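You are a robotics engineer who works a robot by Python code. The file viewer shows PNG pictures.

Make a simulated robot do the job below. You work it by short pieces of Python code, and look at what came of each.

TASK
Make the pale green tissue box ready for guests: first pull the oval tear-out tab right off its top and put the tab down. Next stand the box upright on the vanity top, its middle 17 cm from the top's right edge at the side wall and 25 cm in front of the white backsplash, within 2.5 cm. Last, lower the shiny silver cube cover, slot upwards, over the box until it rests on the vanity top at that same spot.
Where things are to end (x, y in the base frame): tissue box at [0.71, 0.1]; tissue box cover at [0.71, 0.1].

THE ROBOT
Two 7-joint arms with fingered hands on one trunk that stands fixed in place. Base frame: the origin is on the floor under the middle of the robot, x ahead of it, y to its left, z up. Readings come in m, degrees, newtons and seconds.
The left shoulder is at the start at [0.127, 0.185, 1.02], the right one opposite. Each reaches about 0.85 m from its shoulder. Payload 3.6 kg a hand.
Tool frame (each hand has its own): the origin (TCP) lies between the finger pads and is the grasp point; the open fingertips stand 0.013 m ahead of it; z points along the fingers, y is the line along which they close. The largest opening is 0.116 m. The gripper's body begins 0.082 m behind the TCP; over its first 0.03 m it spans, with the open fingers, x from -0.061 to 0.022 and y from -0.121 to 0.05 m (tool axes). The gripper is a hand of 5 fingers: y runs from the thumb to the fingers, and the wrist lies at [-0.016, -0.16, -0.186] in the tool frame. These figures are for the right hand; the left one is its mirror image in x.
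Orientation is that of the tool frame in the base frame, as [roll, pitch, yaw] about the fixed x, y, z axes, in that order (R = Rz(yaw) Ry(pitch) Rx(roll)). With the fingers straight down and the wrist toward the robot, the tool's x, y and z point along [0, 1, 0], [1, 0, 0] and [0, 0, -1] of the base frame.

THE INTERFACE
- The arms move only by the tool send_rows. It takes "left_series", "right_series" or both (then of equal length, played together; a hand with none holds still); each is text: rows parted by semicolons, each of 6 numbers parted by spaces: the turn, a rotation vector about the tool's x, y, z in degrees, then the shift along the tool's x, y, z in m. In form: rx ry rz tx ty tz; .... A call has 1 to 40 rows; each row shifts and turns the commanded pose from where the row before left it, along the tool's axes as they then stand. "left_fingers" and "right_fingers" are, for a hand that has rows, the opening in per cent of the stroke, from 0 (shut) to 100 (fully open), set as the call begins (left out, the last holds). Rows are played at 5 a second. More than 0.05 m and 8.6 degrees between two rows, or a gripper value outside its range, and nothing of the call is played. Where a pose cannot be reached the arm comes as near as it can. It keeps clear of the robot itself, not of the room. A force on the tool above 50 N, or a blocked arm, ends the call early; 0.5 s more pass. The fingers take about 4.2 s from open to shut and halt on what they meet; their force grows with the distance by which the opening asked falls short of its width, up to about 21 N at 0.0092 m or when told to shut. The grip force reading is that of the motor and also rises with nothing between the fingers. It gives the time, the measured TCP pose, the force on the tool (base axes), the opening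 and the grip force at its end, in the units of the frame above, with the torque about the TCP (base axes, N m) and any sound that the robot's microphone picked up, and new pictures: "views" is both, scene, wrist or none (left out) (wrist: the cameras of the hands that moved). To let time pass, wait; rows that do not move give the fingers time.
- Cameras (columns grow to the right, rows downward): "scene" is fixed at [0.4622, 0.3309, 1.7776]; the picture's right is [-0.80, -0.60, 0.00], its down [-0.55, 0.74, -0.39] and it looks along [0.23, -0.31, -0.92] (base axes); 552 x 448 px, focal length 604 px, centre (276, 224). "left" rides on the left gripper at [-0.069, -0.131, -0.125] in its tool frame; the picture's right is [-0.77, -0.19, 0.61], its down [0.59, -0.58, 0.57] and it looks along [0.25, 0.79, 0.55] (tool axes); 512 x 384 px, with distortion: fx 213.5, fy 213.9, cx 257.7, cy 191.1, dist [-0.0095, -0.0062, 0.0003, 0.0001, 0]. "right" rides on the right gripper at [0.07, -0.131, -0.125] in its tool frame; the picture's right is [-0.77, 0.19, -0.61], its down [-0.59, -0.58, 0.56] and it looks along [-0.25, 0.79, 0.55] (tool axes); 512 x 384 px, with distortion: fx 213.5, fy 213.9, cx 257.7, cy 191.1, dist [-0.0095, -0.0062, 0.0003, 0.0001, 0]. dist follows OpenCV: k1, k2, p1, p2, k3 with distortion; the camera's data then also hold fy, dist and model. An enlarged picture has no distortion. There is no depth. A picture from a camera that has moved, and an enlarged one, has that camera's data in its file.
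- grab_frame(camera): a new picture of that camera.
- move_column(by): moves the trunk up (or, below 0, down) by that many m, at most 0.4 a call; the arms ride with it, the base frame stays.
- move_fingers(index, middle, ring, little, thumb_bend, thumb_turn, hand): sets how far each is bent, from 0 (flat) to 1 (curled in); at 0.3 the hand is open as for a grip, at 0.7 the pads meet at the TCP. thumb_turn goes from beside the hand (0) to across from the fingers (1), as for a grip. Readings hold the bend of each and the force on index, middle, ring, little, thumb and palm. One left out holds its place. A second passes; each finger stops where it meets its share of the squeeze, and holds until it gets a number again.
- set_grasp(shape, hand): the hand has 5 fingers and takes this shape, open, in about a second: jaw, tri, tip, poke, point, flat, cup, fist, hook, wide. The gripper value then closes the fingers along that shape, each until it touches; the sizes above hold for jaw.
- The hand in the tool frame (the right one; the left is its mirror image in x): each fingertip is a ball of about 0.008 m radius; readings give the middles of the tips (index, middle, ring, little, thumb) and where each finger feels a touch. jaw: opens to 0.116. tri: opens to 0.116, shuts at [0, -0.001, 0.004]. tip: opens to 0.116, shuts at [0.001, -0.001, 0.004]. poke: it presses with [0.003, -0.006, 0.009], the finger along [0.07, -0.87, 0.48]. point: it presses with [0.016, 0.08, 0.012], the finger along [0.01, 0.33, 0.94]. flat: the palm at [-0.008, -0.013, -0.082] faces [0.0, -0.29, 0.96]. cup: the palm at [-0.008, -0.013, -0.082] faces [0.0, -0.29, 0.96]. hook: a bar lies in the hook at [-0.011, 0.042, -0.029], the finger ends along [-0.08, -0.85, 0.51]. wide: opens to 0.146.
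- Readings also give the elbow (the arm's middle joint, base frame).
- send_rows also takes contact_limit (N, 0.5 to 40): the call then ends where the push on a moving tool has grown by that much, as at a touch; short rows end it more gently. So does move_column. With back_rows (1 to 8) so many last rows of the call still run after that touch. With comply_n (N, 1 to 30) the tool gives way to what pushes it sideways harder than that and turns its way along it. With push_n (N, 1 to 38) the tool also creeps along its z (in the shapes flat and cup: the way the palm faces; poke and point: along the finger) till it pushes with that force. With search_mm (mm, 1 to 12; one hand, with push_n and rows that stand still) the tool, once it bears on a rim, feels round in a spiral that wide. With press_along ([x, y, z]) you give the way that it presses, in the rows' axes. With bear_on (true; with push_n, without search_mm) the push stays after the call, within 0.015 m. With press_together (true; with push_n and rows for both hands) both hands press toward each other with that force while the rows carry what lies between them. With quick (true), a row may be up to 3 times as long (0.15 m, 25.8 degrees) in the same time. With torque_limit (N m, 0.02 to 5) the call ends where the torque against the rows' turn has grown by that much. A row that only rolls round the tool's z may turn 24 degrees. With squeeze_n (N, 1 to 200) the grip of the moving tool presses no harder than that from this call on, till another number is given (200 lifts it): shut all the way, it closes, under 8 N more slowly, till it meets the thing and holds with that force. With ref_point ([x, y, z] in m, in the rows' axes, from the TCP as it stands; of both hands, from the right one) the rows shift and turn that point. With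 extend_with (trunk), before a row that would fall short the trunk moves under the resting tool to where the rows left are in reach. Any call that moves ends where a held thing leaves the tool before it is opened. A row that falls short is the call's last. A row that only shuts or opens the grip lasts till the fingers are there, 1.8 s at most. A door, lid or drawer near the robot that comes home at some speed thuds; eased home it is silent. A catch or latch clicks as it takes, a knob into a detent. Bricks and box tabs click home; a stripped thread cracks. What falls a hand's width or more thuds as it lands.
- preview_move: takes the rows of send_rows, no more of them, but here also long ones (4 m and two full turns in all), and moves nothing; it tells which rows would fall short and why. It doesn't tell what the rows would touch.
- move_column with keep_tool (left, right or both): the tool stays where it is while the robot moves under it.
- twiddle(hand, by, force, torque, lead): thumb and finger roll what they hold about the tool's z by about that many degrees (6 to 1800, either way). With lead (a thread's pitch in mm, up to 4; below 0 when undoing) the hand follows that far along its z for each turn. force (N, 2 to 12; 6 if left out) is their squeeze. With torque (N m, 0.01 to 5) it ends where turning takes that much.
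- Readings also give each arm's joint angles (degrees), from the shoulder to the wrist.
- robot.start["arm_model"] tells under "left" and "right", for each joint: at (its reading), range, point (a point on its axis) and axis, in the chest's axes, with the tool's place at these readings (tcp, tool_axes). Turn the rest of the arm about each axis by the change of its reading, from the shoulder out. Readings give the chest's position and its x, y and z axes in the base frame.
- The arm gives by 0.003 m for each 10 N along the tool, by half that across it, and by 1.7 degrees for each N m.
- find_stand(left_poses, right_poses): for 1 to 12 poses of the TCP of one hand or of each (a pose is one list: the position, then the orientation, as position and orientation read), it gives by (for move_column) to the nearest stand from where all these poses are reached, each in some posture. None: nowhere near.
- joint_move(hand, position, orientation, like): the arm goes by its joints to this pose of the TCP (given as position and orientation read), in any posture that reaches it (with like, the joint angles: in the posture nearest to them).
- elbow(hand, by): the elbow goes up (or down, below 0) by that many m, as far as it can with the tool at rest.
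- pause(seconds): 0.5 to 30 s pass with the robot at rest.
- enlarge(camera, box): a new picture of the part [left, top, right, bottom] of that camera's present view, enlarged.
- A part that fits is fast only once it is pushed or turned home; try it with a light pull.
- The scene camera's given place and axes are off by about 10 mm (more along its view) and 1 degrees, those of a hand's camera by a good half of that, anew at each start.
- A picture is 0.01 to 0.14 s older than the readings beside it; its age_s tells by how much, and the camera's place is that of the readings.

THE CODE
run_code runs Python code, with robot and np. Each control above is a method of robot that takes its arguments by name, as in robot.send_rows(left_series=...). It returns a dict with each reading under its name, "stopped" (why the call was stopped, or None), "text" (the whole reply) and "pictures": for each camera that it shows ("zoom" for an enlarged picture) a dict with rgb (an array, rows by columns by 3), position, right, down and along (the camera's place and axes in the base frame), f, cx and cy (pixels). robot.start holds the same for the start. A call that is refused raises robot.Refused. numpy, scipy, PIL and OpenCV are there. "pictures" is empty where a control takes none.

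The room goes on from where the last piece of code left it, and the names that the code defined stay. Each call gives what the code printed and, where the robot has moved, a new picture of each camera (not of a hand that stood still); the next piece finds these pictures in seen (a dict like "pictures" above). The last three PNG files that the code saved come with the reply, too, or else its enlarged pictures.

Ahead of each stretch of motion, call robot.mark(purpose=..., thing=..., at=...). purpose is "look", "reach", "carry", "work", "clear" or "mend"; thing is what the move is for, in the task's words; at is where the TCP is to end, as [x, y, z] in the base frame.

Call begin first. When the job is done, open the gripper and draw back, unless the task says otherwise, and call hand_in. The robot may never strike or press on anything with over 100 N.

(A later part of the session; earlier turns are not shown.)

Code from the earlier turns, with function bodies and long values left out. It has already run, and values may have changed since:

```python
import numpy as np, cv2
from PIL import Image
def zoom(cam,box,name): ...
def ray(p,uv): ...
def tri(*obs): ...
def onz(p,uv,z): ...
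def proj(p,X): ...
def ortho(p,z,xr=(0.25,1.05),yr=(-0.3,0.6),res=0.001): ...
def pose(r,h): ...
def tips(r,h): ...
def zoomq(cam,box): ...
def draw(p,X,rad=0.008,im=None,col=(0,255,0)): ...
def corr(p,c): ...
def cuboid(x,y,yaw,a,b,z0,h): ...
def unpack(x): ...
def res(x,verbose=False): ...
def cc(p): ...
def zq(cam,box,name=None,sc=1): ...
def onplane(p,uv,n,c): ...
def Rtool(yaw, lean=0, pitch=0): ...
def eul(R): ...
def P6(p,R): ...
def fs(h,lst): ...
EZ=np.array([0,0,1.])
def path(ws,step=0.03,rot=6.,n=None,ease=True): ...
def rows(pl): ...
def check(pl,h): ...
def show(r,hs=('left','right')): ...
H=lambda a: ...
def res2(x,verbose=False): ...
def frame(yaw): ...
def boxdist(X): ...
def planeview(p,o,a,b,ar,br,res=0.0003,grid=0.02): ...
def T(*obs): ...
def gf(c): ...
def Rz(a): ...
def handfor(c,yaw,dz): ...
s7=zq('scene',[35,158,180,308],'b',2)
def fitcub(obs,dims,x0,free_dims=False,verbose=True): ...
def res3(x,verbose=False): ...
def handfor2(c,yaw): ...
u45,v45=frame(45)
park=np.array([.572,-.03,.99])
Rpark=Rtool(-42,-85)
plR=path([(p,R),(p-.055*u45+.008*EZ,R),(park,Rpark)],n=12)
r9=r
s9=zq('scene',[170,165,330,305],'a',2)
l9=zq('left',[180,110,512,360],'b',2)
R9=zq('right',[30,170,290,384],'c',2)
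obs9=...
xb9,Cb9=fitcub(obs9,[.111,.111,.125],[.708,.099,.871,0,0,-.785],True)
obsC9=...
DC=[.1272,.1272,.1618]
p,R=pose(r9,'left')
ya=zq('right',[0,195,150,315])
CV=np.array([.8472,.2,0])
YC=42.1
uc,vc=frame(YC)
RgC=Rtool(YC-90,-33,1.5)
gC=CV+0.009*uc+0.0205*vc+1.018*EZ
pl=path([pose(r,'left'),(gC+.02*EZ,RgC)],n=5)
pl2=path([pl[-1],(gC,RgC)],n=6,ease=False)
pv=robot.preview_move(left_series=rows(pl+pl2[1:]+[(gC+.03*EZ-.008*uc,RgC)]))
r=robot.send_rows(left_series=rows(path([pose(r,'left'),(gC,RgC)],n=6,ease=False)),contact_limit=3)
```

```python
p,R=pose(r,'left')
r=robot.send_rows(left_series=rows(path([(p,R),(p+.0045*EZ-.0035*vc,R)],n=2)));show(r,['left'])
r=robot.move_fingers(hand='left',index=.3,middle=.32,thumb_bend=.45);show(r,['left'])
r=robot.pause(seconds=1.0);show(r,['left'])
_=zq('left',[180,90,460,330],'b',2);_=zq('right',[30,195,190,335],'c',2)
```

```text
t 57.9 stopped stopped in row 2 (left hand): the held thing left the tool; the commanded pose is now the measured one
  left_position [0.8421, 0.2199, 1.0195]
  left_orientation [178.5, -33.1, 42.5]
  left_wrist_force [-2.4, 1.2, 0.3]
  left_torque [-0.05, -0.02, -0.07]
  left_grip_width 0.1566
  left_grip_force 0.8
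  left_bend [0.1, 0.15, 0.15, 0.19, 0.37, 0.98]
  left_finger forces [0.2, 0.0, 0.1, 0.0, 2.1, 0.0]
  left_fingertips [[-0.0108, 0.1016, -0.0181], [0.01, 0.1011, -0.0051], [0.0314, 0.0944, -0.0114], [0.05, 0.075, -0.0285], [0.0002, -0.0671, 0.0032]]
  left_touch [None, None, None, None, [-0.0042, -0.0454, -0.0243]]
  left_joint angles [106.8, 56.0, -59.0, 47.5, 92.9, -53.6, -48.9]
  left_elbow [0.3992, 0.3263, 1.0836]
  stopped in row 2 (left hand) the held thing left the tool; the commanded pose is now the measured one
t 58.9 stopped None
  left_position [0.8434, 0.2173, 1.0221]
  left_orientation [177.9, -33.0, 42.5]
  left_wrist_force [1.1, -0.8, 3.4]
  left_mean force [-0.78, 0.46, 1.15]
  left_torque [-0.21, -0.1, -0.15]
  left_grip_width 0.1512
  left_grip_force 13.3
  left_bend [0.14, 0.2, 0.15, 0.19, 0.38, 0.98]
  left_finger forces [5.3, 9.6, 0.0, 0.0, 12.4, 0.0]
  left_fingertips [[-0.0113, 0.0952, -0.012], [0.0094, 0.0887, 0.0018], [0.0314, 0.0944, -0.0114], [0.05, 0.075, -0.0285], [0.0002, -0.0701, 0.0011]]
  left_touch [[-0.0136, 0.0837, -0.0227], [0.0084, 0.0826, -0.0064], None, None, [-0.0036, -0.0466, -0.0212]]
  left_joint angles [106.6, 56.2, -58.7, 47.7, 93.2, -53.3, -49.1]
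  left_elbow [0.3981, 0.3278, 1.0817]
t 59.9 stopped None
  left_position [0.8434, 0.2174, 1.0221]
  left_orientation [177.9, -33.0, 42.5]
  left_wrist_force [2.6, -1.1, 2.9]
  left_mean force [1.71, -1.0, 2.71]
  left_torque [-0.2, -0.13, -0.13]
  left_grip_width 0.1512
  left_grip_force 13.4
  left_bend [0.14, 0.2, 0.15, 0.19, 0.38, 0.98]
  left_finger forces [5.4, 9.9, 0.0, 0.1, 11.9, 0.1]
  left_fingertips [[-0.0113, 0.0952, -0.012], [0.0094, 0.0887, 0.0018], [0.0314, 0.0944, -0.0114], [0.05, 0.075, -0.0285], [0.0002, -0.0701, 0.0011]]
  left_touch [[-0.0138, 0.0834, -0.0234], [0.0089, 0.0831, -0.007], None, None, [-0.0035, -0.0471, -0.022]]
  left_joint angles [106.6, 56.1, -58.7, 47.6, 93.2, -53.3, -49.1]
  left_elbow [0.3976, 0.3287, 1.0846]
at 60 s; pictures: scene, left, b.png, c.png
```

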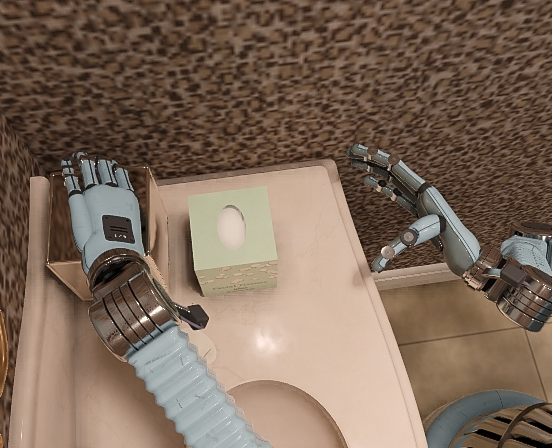

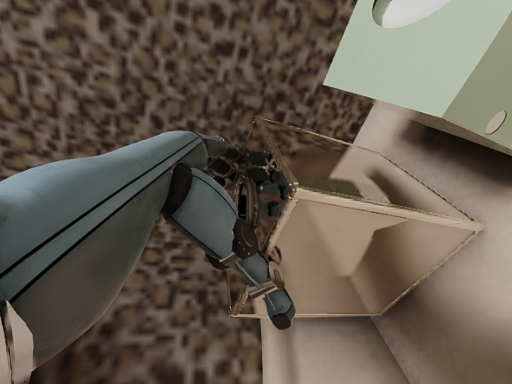

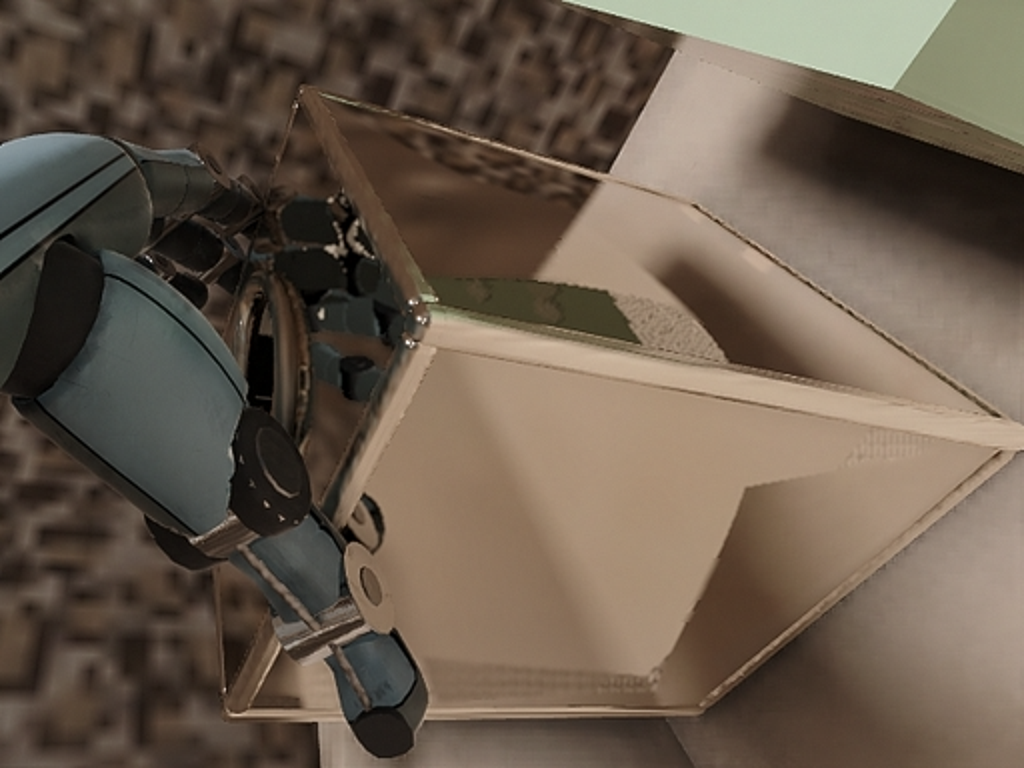

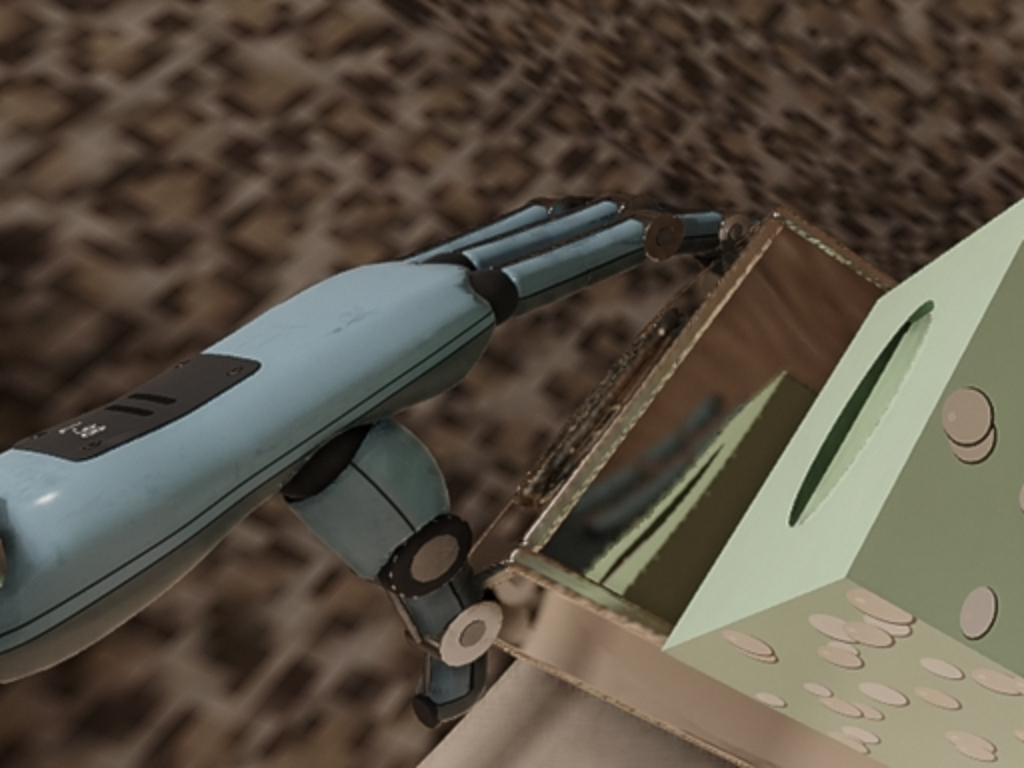

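```python
r10=r
p,R=pose(r,'left')
robot.mark(purpose='carry',thing='silver cube cover',at=[float(v) for v in p-CV+np.r_[xb9[:2],0]])
r=robot.send_rows(left_series=rows(path([(p,R),(p+.013*EZ-.002*uc,R)],n=6)));show(r,['left'])
l10=zq('left',[180,90,512,350],'b',2);R10=zq('right',[30,195,200,355],'c',2);s10=zq('scene',[25,125,215,310],'a',2)
```

```text
t 61.6 stopped None
  left_position [0.8422, 0.2176, 1.0345]
  left_orientation [179.0, -33.1, 42.1]
  left_wrist_force [2.7, -1.5, 1.0]
  left_torque [0.12, 0.14, 0.0]
  left_grip_width 0.1396
  left_grip_force 4.8
  left_bend [0.19, 0.23, 0.15, 0.19, 0.38, 0.98]
  left_finger forces [1.4, 4.7, 0.0, 0.0, 4.1, 0.2]
  left_fingertips [[-0.0104, 0.0872, -0.0055], [0.007, 0.0833, 0.007], [0.0314, 0.0944, -0.0114], [0.05, 0.075, -0.0285], [-0.0001, -0.067, 0.0024]]
  left_touch [[-0.0121, 0.0772, -0.011], [0.0079, 0.0766, 0.0033], None, None, [-0.0064, -0.0521, -0.0084]]
  left_joint angles [108.8, 55.1, -58.7, 45.0, 92.9, -55.7, -49.9]
  left_elbow [0.3996, 0.3215, 1.0948]
at 62 s; pictures: scene, left, b.png, c.png, a.png
```

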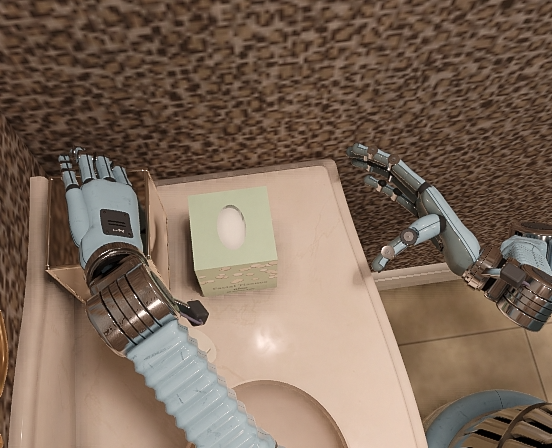

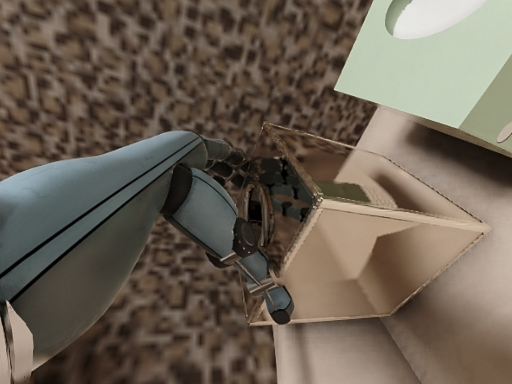

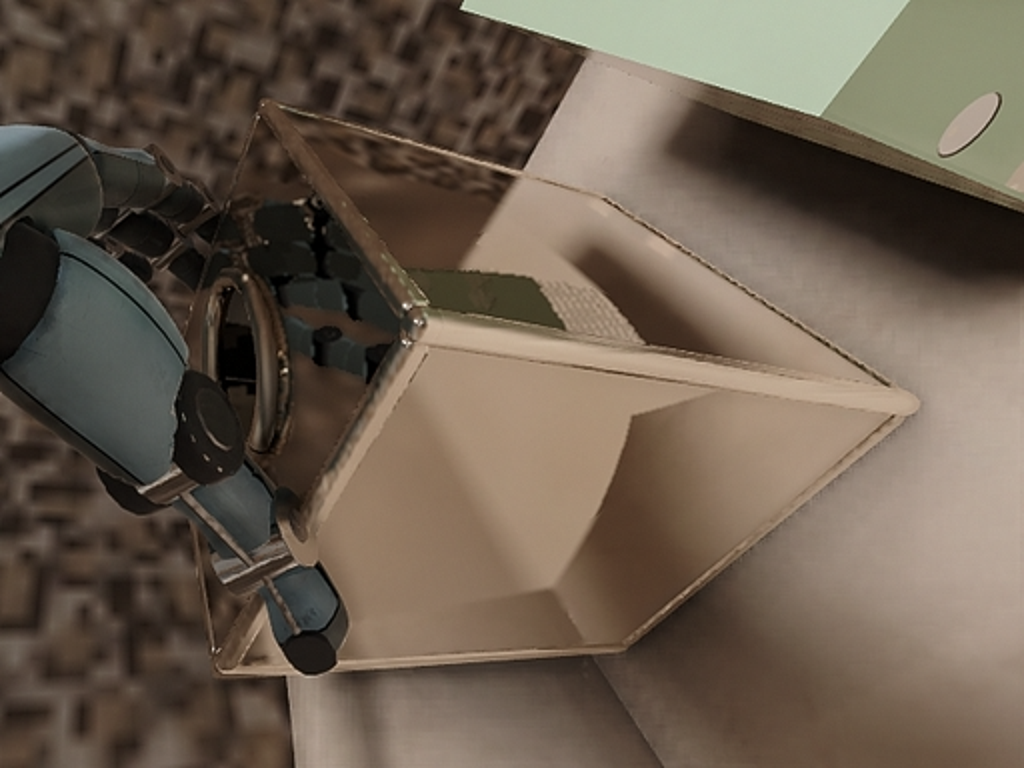

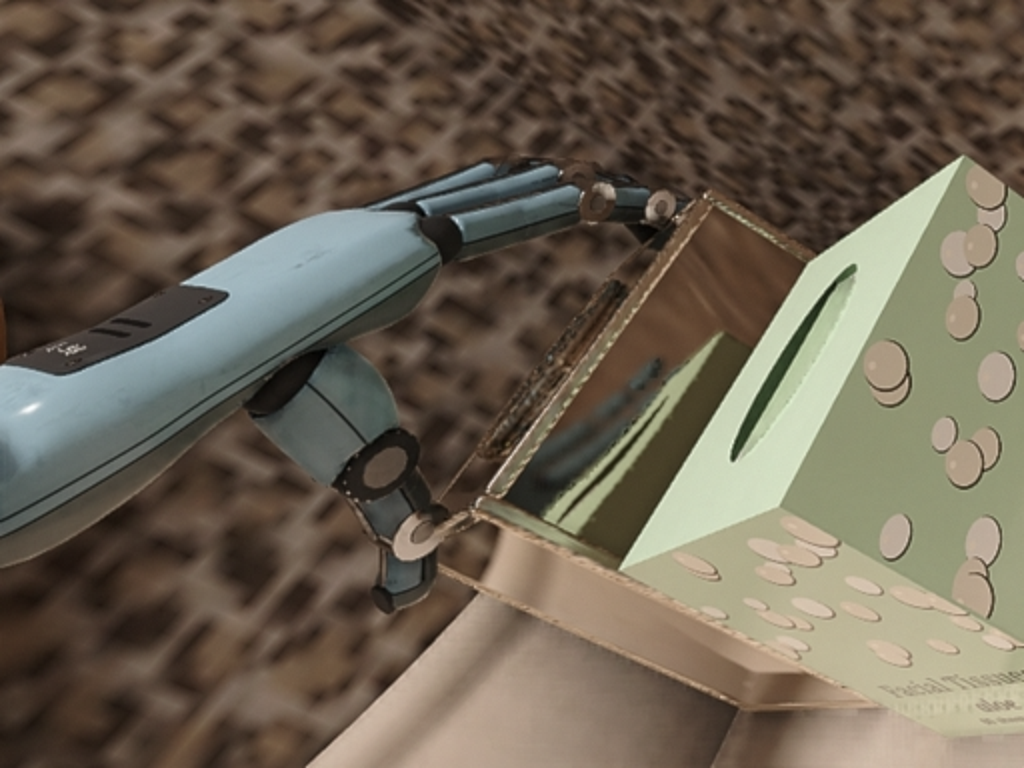

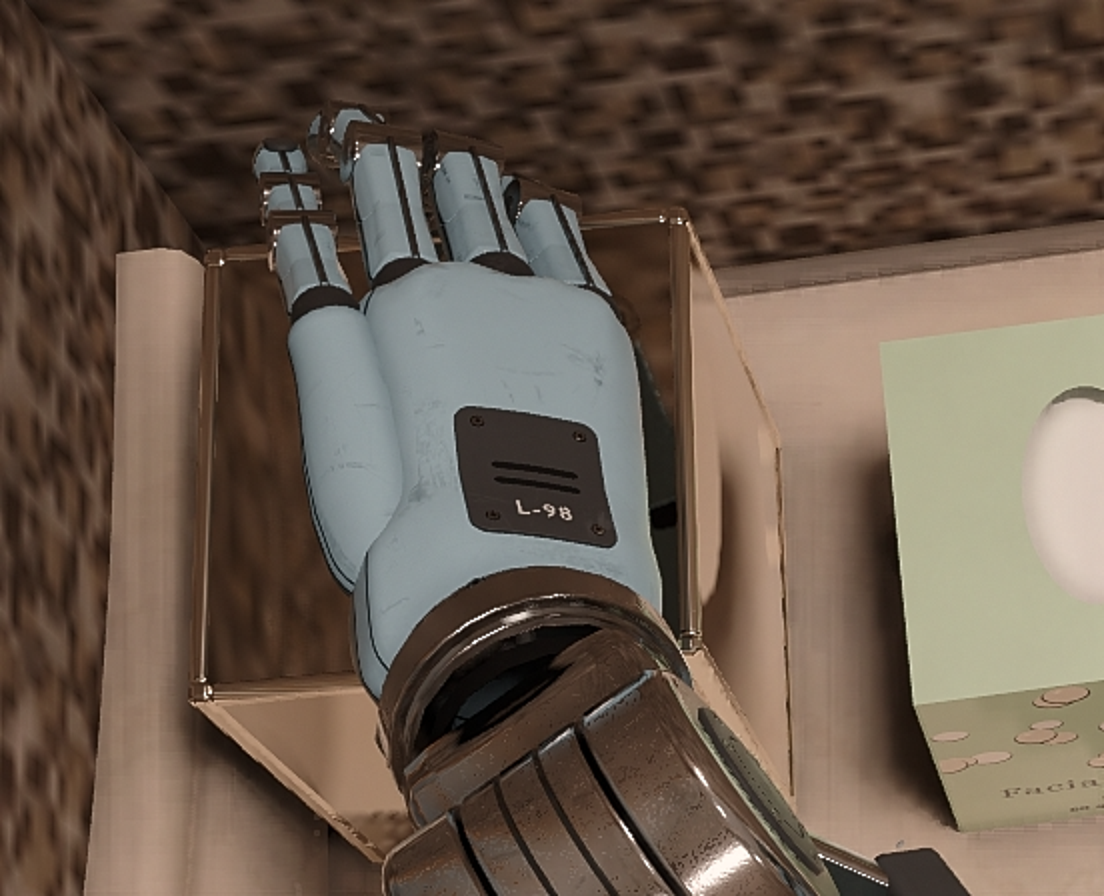

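```python
ZC=1.037;BT=np.r_[xb9[:2],0];YT=np.degrees(xb9[5])+90;ut,vt=frame(YT)
print([((onz(cc(s7),H(uv),ZC)-CV)@np.stack([uc,vc],1)) for uv in [(410,345),(580,315),(505,195),(485,465)]])
p,R=pose(r,'left')
for ln,th in [(0,0),(6,0),(12,0),(0,6),(6,5),(12,4),(18,0)]:
    Rg=Rtool(YC,ln,th);g=CV-.046*uc+1.024*EZ;Rt=Rtool(YT,ln,th);t_=BT-.046*ut+1.024*EZ
    pl=path([(p,R),(p+.03*EZ,R),(g+.045*EZ,Rg)],n=10)+[(g,Rg),(g+.02*EZ-.005*uc,Rg),(g+.07*EZ+.015*vc-.015*uc,Rg),(g+.145*EZ+.04*vc-.025*uc,Rg),(t_+.145*EZ,Rt),(t_+.07*EZ,Rt),(t_,Rt)]
    print(ln,th,robot.preview_move(left_series=rows(pl))['text'].split('left fingertips')[0])
```

```text
[array([0.018 , 0.0017]), array([-0.0189, -0.0022]), array([-0.0019, -0.0333]), array([0.001 , 0.0317])]
0 0 left hand would fall short: row 10, 14 (row 10: the arm is stretched; short by 0.002 m and 4.0 degrees; another posture of the arm reaches the last pose; with extend_with the robot looks for a place from which the rows are in reach)

6 0 every row is in reach

12 0 every row is in reach

0 6 every row is in reach

6 5 every row is in reach

12 4 every row is in reach

18 0 every row is in reach
at 62 s; pictures: scene
```

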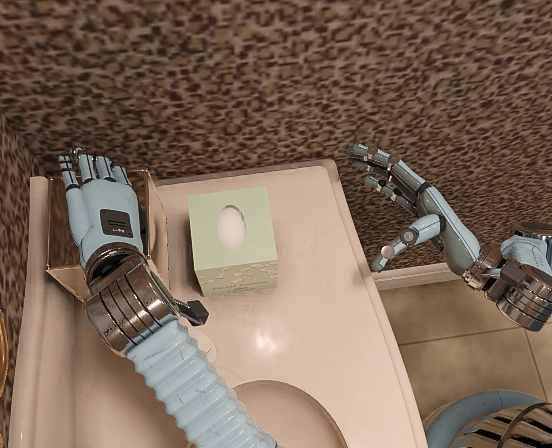

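```python
RgC=Rtool(YC,10,2);gC=CV-.046*uc+1.024*EZ
robot.mark(purpose='mend',thing='silver cube cover',at=[float(v) for v in gC])
r=robot.move_fingers(hand='left',index=.13,middle=.17,thumb_bend=.33);show(r,['left'])
p,R=pose(r,'left')
r=robot.send_rows(left_series=rows(path([(p,R),(p+.035*EZ-.012*uc,Rtool(YC-86,-30,1.5))],n=4)));print(r['stopped'],r['left_position'],r['left_finger forces'])
assert r['left_position'][2]>1.062
r=robot.set_grasp(shape='tri',hand='left');print(r['left_fingertips'])
pl=path([pose(r,'left'),(gC+.04*EZ,RgC)],n=17);check(pl,'left')
pv=robot.preview_move(left_series=rows(pl));print(pv['text']);assert 'every row is in reach' in pv['text']
r=robot.send_rows(left_series=rows(pl),left_fingers=56);show(r,['left']);print(pl[-1][0],eul(RgC));r11=r
l11=zq('left',[180,130,460,384],'b',2);R11=zq('right',[30,185,200,355],'c',2);s11=zq('scene',[30,150,200,310],'a',2)
```

```text
t 62.9 stopped None
  left_position [0.8409, 0.2187, 1.0337]
  left_orientation [178.7, -33.2, 42.3]
  left_wrist_force [-0.9, 0.5, -0.3]
  left_mean force [0.39, -0.19, 0.14]
  left_torque [-0.01, 0.02, 0.0]
  left_grip_width 0.1518
  left_grip_force 0.1
  left_bend [0.13, 0.17, 0.15, 0.19, 0.36, 0.97]
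  left_finger forces [0.1, 0.1, 0.0, 0.0, 0.0, 0.0]
  left_fingertips [[-0.0103, 0.0965, -0.0136], [0.0103, 0.096, -0.0018], [0.0314, 0.0944, -0.0114], [0.05, 0.075, -0.0285], [-0.0005, -0.0688, 0.0042]]
  left_joint angles [108.3, 55.5, -58.7, 45.9, 92.7, -55.2, -49.4]
  left_elbow [0.3979, 0.3227, 1.0887]
None [0.8315, 0.2088, 1.0682] [0.1, 0.0, 0.0, 0.1, 0.0, 0.0]
[[-0.009, 0.0656, 0.0041], [0.0093, 0.0668, 0.0052], [0.0262, -0.0256, -0.0471], [0.0373, -0.0285, -0.0533], [0.0006, -0.0665, 0.0031]]
left side wall gap [0.064 0.063 0.061 0.06  0.06  0.06  0.061 0.064 0.068 0.073 0.079 0.086 0.094 0.101 0.108 0.114 0.109 0.105] back 0.035 zmin 1.051
every row is in reach
left fingertips at the last pose, as now bent (base frame): [[0.87, 0.206, 1.064], [0.857, 0.22, 1.061], [0.77, 0.177, 1.107], [0.759, 0.185, 1.114], [0.765, 0.125, 1.058]]
t 69.2 stopped None
  left_position [0.8133, 0.168, 1.064]
  left_orientation [177.9, 10.4, 132.0]
  left_wrist_force [0.5, 1.0, 0.9]
  left_torque [0.01, 0.0, 0.01]
  left_grip_width 0.0649
  left_grip_force 0.2
  left_bend [0.48, 0.48, 0.95, 0.96, 0.48, 1.0]
  left_finger forces [0.0, 0.0, 0.0, 0.0, 0.0, 0.0]
  left_fingertips [[-0.009, 0.04, 0.0047], [0.0085, 0.0401, 0.0055], [0.0266, -0.0278, -0.0508], [0.0376, -0.0295, -0.0602], [-0.0002, -0.0405, 0.0051]]
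  left_joint angles [122.6, 38.6, -71.9, 43.0, 53.2, -86.1, 73.5]
  left_elbow [0.416, 0.2181, 1.1361]
[0.8131 0.1692 1.064 ] [178.   10.  132.1]
at 69 s; pictures: scene, left, b.png, c.png, a.png
```

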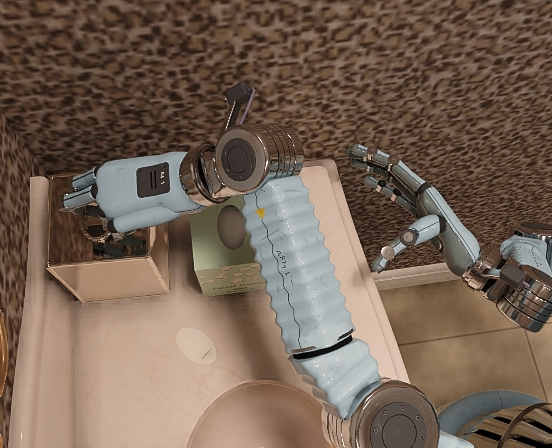

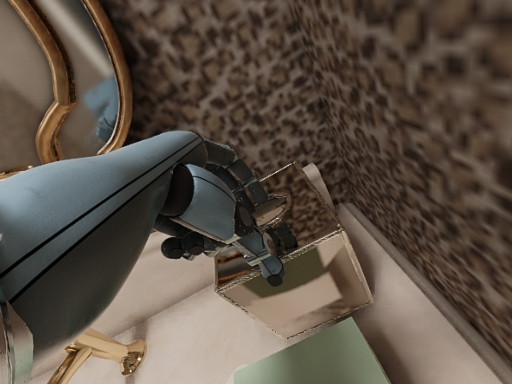

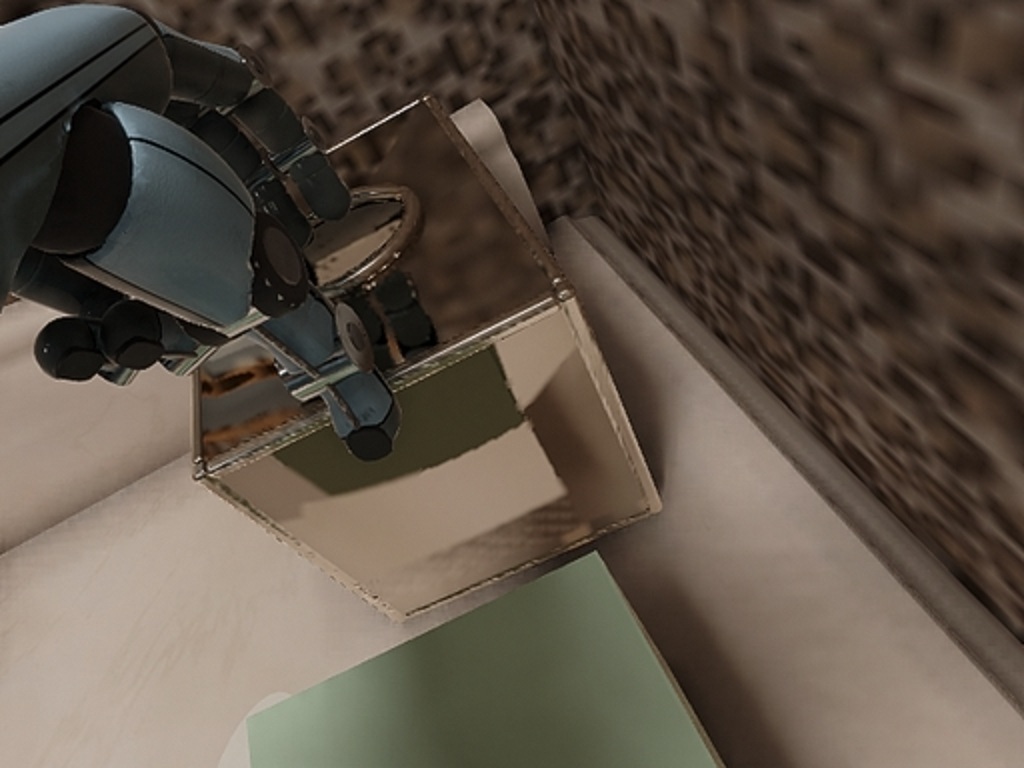

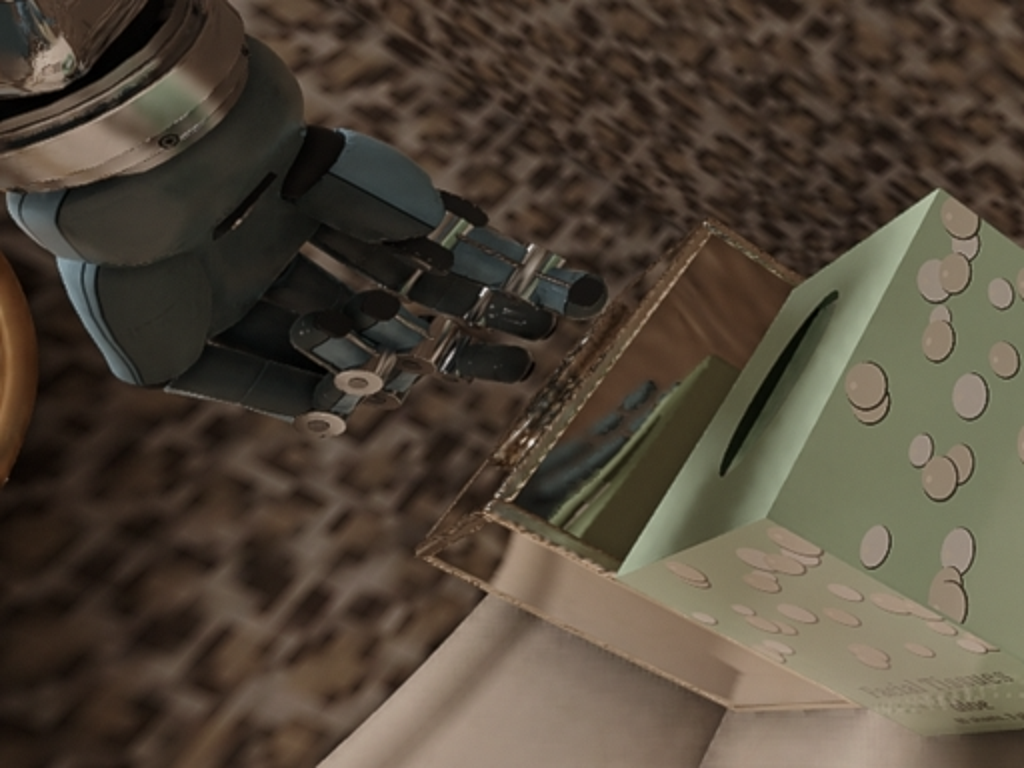

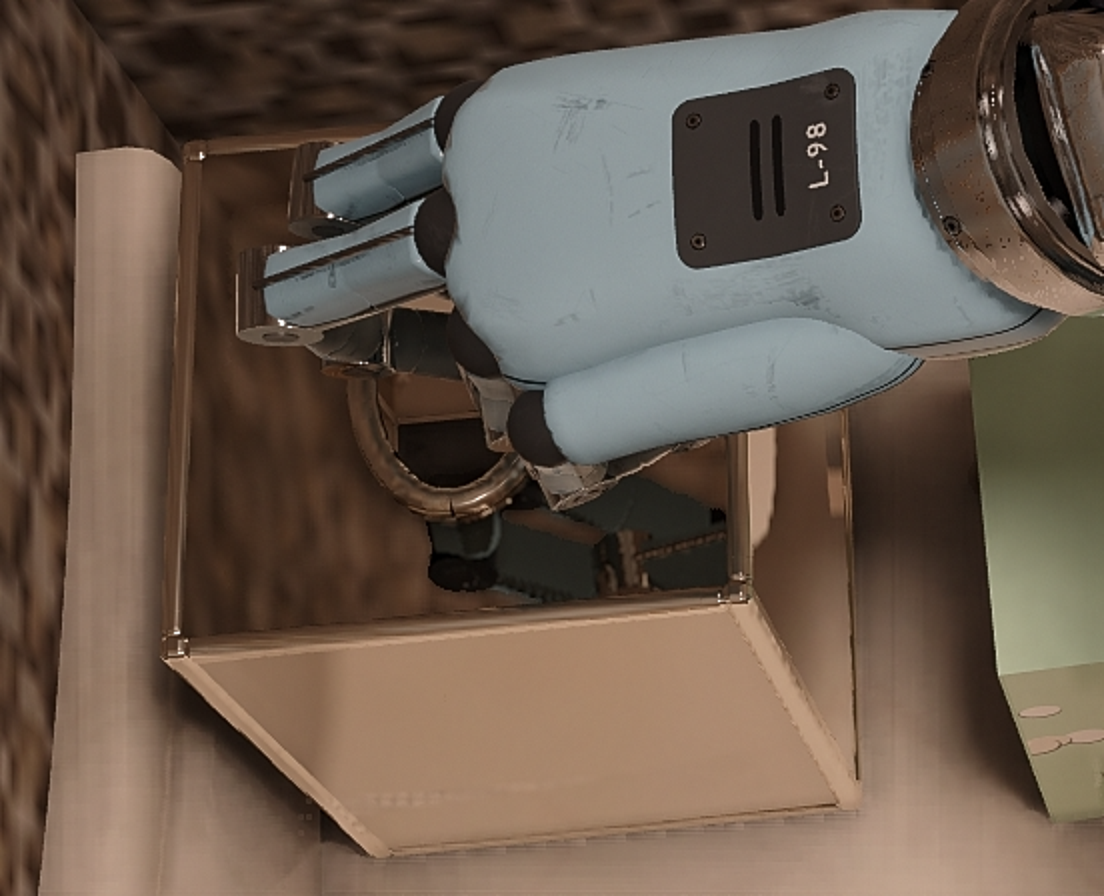

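```python
obs11={'A':[(s11,(196,152)),(l11,(428,101))],'B':[(l11,(562,292)),(R11,(708,228))],'C':[(s11,(738,594)),(l11,(202,471)),(R11,(493,511))],'D':[(s11,(176,647)),(R11,(422,553))],
 'Cb':[(s11,(848,799)),(l11,(397,617))],'Db':[(s11,(378,851)),(R11,(731,708))],'Bb':[(l11,(656,507))]}
xc11,Cc11=fitcub(obs11,DC,[.8475,.1994,.871,0,0,.728])
only=lambda ob,c:{k:[o for o in v if o[0]['cam']==c] for k,v in ob.items() if any(o[0]['cam']==c for o in v)}
_,Cl=fitcub(only(obs11,'left'),DC,xc11)
print(np.mean([Cc11[k] for k in 'ABCD'],0),np.mean([Cl[k] for k in 'ABCD'],0))
print((tips(r,'left')-np.r_[xc11[:2],0])@np.stack([uc,vc,EZ],1))
for k,uv in [('D',(595,550)),('C',(246,716))]: print(k,onz(cc(l11),H(uv),.998),Cb9[k])
```

```text
pos [0.845  0.2023 0.8735] rpy [ 0.1853 -0.0352 43.0995] [] rms 2.06
pos [0.8464 0.2015 0.8706] rpy [-0.03    0.8145 42.8253] [] rms 0.45
[0.8453 0.2019 1.0353] [0.848  0.2031 1.0324]
[[-0.0064 -0.0137  1.0624]
 [-0.0063  0.0034  1.0585]
 [-0.0761  0.031   1.1081]
 [-0.0782  0.0435  1.1153]
 [-0.0868 -0.0055  1.0576]]
D [0.7883 0.0984 0.998 ] [0.7859 0.0985 0.9988]
C [0.7105 0.1765 0.998 ] [0.7084 0.1772 0.9989]
at 69 s; pictures: none, as the robot has not moved
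```

```python
CV=np.array([.846,.2023,0]);YC=43.;uc,vc=frame(YC)
RgC=Rtool(YC,9,2);gC=CV-.0455*uc+.001*vc+1.0235*EZ
pl=path([pose(r,'left'),(gC+.026*EZ,RgC),(gC,RgC)],n=11,ease=False)
r=robot.send_rows(left_series=rows(pl),contact_limit=3);show(r,['left']);print(gC)
print((tips(r,'left')-CV)@np.stack([uc,vc,EZ],1))
_=zq('left',[150,130,380,305],'b',2);_=zq('right',[50,205,180,335],'c',2);_=zq('scene',[40,160,170,280],'a',2)
```

```text
t 72.2 stopped stopped in row 11 (left hand): the force on the tool changed by as much as was asked; the commanded pose now lies on the row's line, as far along as the tool got
  left_position [0.8115, 0.1717, 1.0249]
  left_orientation [177.8, 9.1, 133.0]
  left_wrist_force [-1.3, -1.7, -0.4]
  left_torque [0.04, -0.02, 0.01]
  left_grip_width 0.0646
  left_grip_force 0.0
  left_bend [0.48, 0.48, 0.95, 0.96, 0.48, 1.0]
  left_finger forces [0.1, 2.5, 0.0, 0.0, 0.0, 0.0]
  left_fingertips [[-0.009, 0.04, 0.0047], [0.0085, 0.0401, 0.0055], [0.0266, -0.0278, -0.0508], [0.0376, -0.0295, -0.0602], [-0.0002, -0.0405, 0.0051]]
  left_touch [None, [0.0089, 0.0667, -0.0116], None, None, None]
  left_joint angles [119.0, 40.7, -74.3, 49.7, 52.9, -86.1, 79.0]
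  left_elbow [0.4202, 0.2332, 1.1195]
  stopped in row 11 (left hand) the force on the tool changed by as much as was asked; the commanded pose now lies on the row's line, as far along as the tool got
[0.812  0.172  1.0235]
[[-0.0059 -0.0082  1.0232]
 [-0.0058  0.0089  1.0196]
 [-0.0758  0.0353  1.0698]
 [-0.0779  0.0476  1.0772]
 [-0.0864 -0.0001  1.0184]]
at 72 s; pictures: scene, left, b.png, c.png, a.png
```

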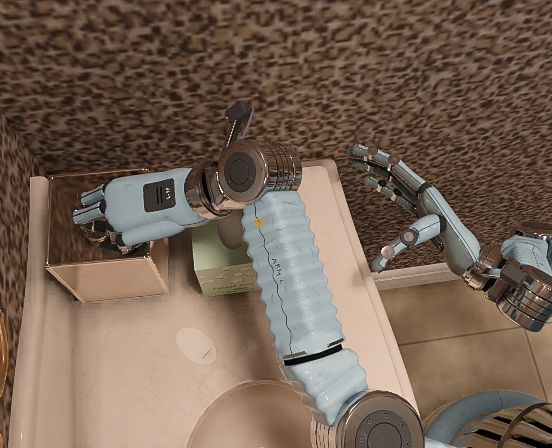

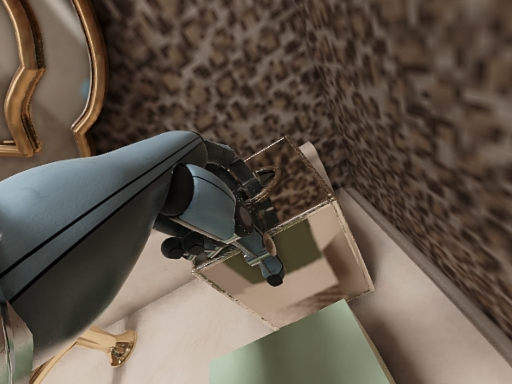

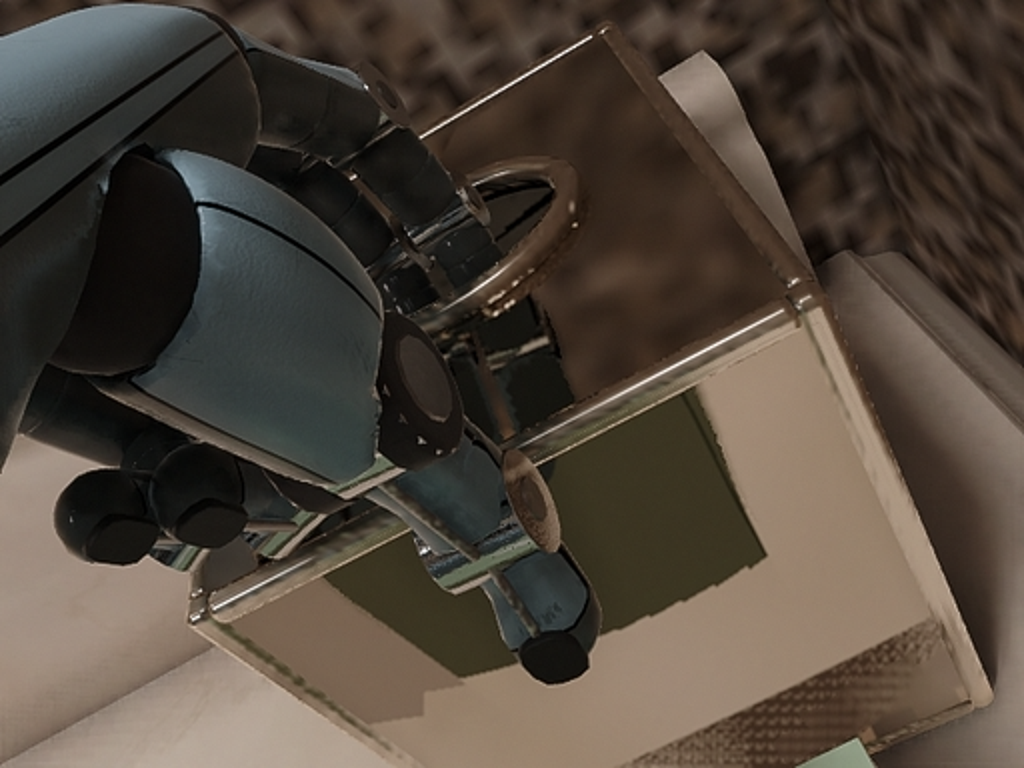

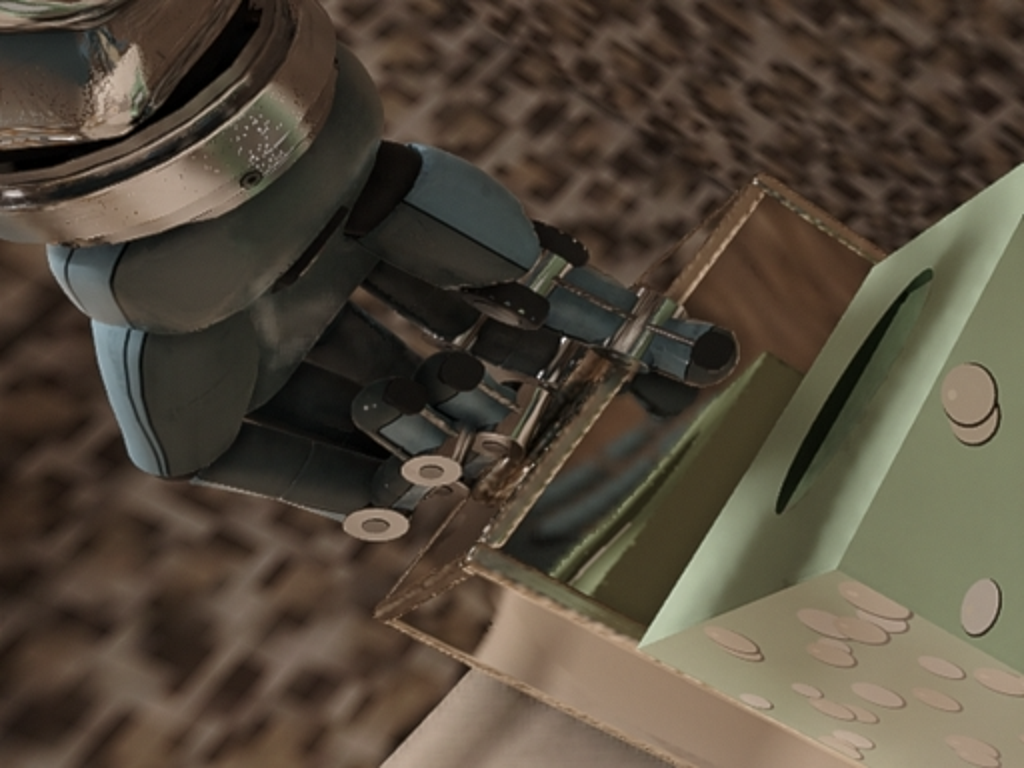

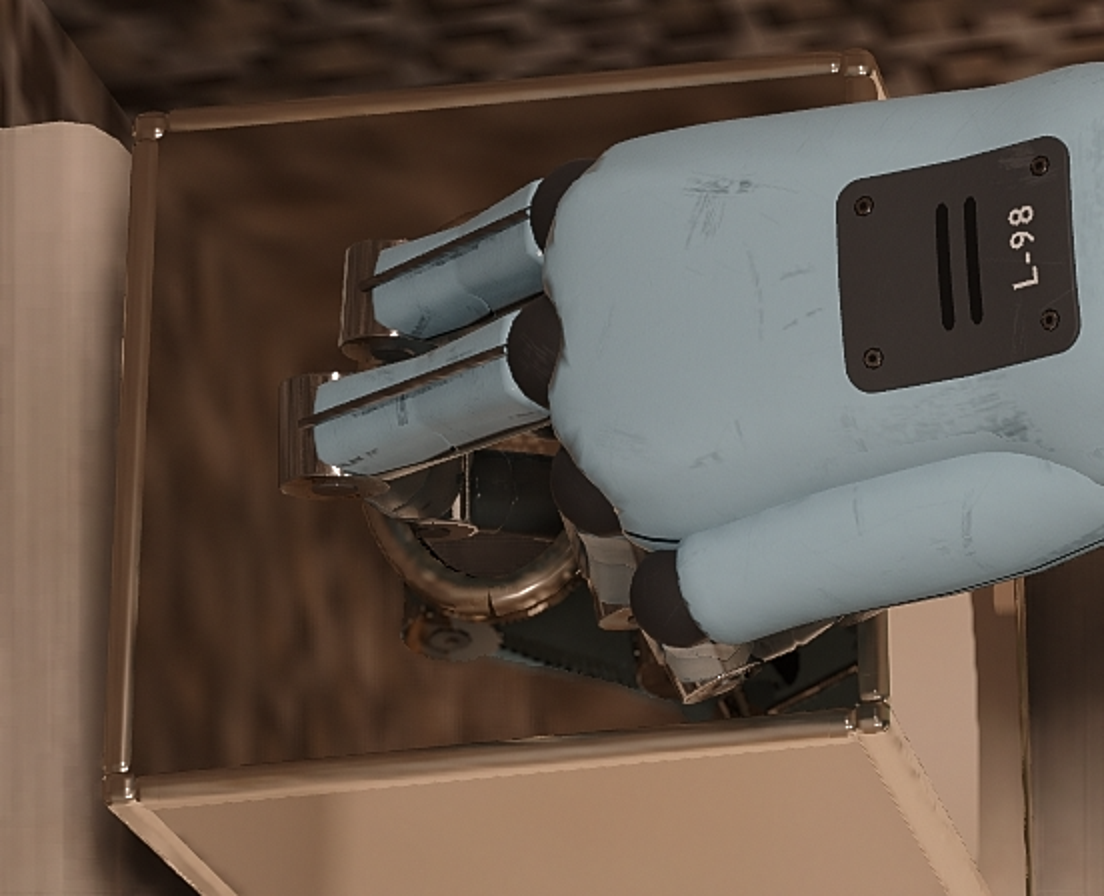

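```python
r=robot.send_rows(left_series='0 0 0 0 -0.0015 0; 0 0 0 0 -0.001 0.001; 0 0 0 0 0 0.001; 0 0 0 0 0 0; 0 0 0 0 0 0; 0 0 0 0 0 0; 0 0 0 0 0 0; 0 0 0 0 0 0; 0 0 0 0 0 0; 0 0 0 0 0 0',left_fingers=0);show(r,['left'])
print((tips(r,'left')-CV)@np.stack([uc,vc,EZ],1))
l12=zq('left',[150,120,400,345],'b',2);R12=zq('right',[50,205,180,335],'c',2)
```

```text
t 74.7 stopped None
  left_position [0.812, 0.1718, 1.0231]
  left_orientation [177.8, 9.2, 132.9]
  left_wrist_force [1.7, 1.2, 0.3]
  left_mean force [0.2, 0.47, -0.27]
  left_torque [-0.01, 0.03, 0.0]
  left_grip_width 0.0356
  left_grip_force 20.0
  left_bend [0.6, 0.7, 0.95, 0.96, 0.5, 1.0]
  left_finger forces [0.8, 1.1, 0.0, 0.1, 0.1, 0.1]
  left_fingertips [[-0.0087, 0.0216, 0.0052], [0.0084, 0.0073, 0.0039], [0.025, -0.0271, -0.0505], [0.0376, -0.0295, -0.0602], [0.0001, -0.037, 0.005]]
  left_touch [[-0.0122, 0.0263, -0.007], [0.0071, 0.0247, -0.0096], None, None, None]
  left_joint angles [118.7, 41.0, -74.1, 50.7, 52.8, -86.4, 79.5]
  left_elbow [0.4222, 0.2378, 1.1197]
[[-0.0239 -0.0084  1.0202]
 [-0.0382  0.0086  1.0182]
 [-0.0746  0.0335  1.0679]
 [-0.0774  0.0475  1.0754]
 [-0.0824  0.      1.0167]]
at 75 s; pictures: scene, left, b.png, c.png
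```

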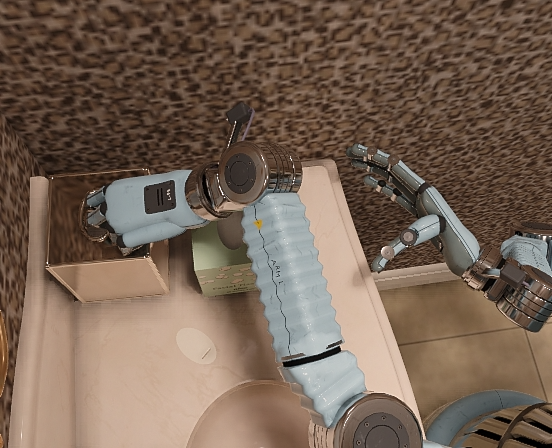

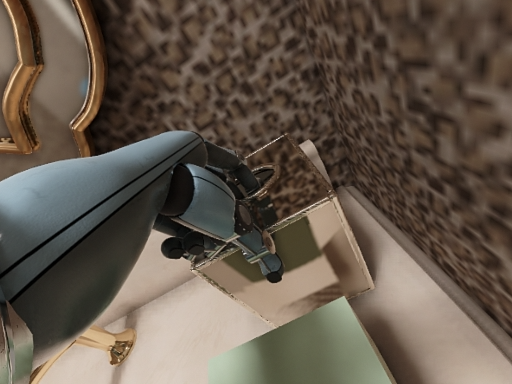

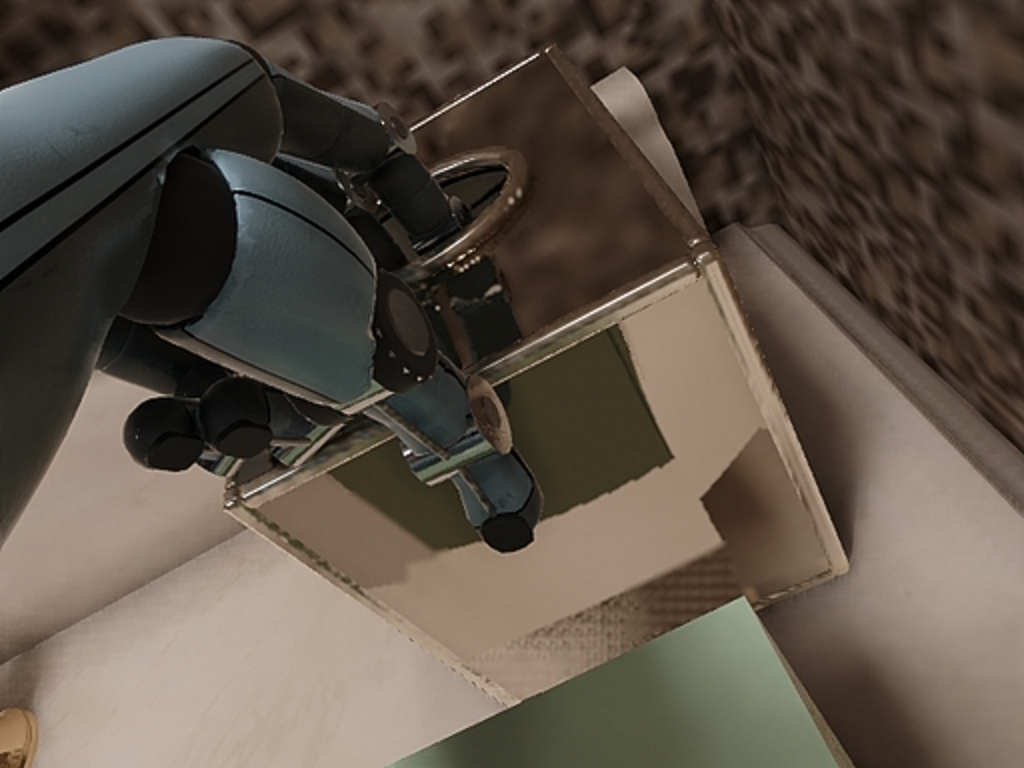

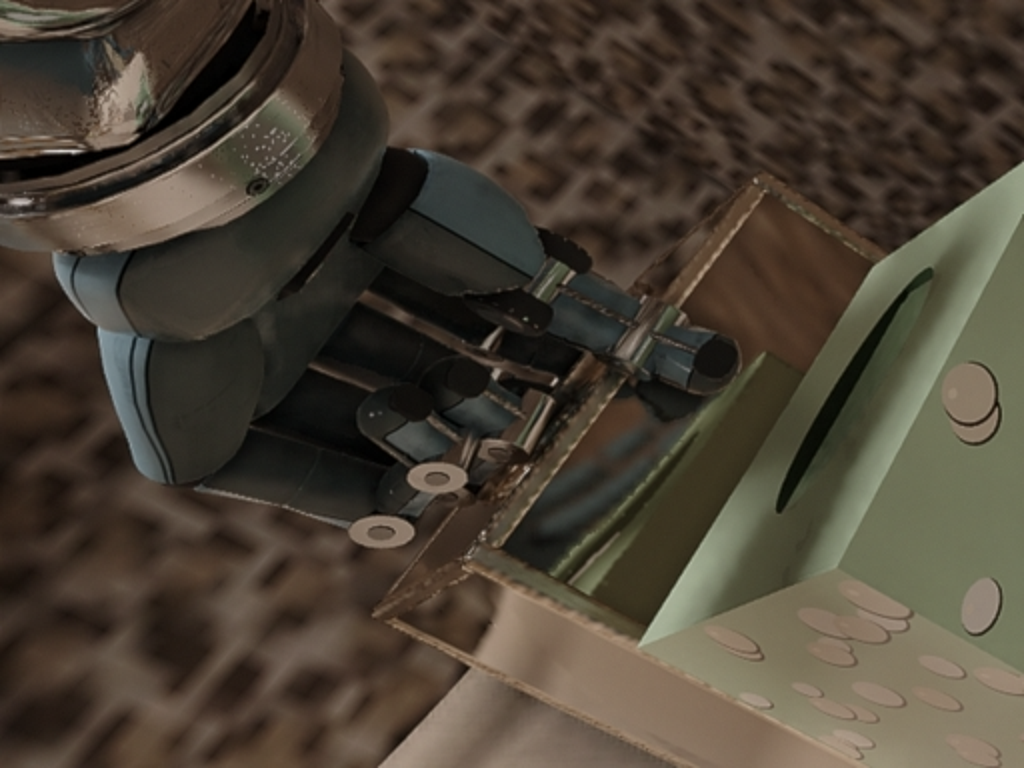

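```python
r=robot.pause(seconds=1.0);show(r,['left'])
print((tips(r,'left')-CV)@np.stack([uc,vc,EZ],1))
```

```text
t 75.7 stopped None
  left_position [0.8116, 0.172, 1.0205]
  left_orientation [178.2, 9.0, 132.9]
  left_wrist_force [-1.0, -0.5, -0.6]
  left_mean force [-0.6, 0.05, 0.15]
  left_torque [-0.12, 0.11, -0.01]
  left_grip_width 0.0297
  left_grip_force 20.9
  left_bend [0.64, 0.71, 1.0, 1.0, 0.52, 1.0]
  left_finger forces [9.0, 12.3, 0.0, 0.0, 23.5, 0.0]
  left_fingertips [[-0.0096, 0.0171, 0.0036], [0.0091, 0.0051, 0.0043], [0.0254, -0.0284, -0.0621], [0.0375, -0.0284, -0.07], [0.0003, -0.0311, 0.0052]]
  left_touch [[-0.0112, 0.0273, -0.0092], [0.0063, 0.0266, -0.0108], None, None, [-0.0032, -0.0175, -0.0153]]
  left_joint angles [118.6, 40.9, -74.0, 50.3, 53.1, -86.5, 79.1]
  left_elbow [0.4196, 0.2362, 1.1188]
[[-0.0286 -0.0087  1.019 ]
 [-0.0406  0.0096  1.015 ]
 [-0.0761  0.036   1.077 ]
 [-0.0763  0.0492  1.0829]
 [-0.0767  0.0007  1.0144]]
at 76 s; pictures: scene, left
```

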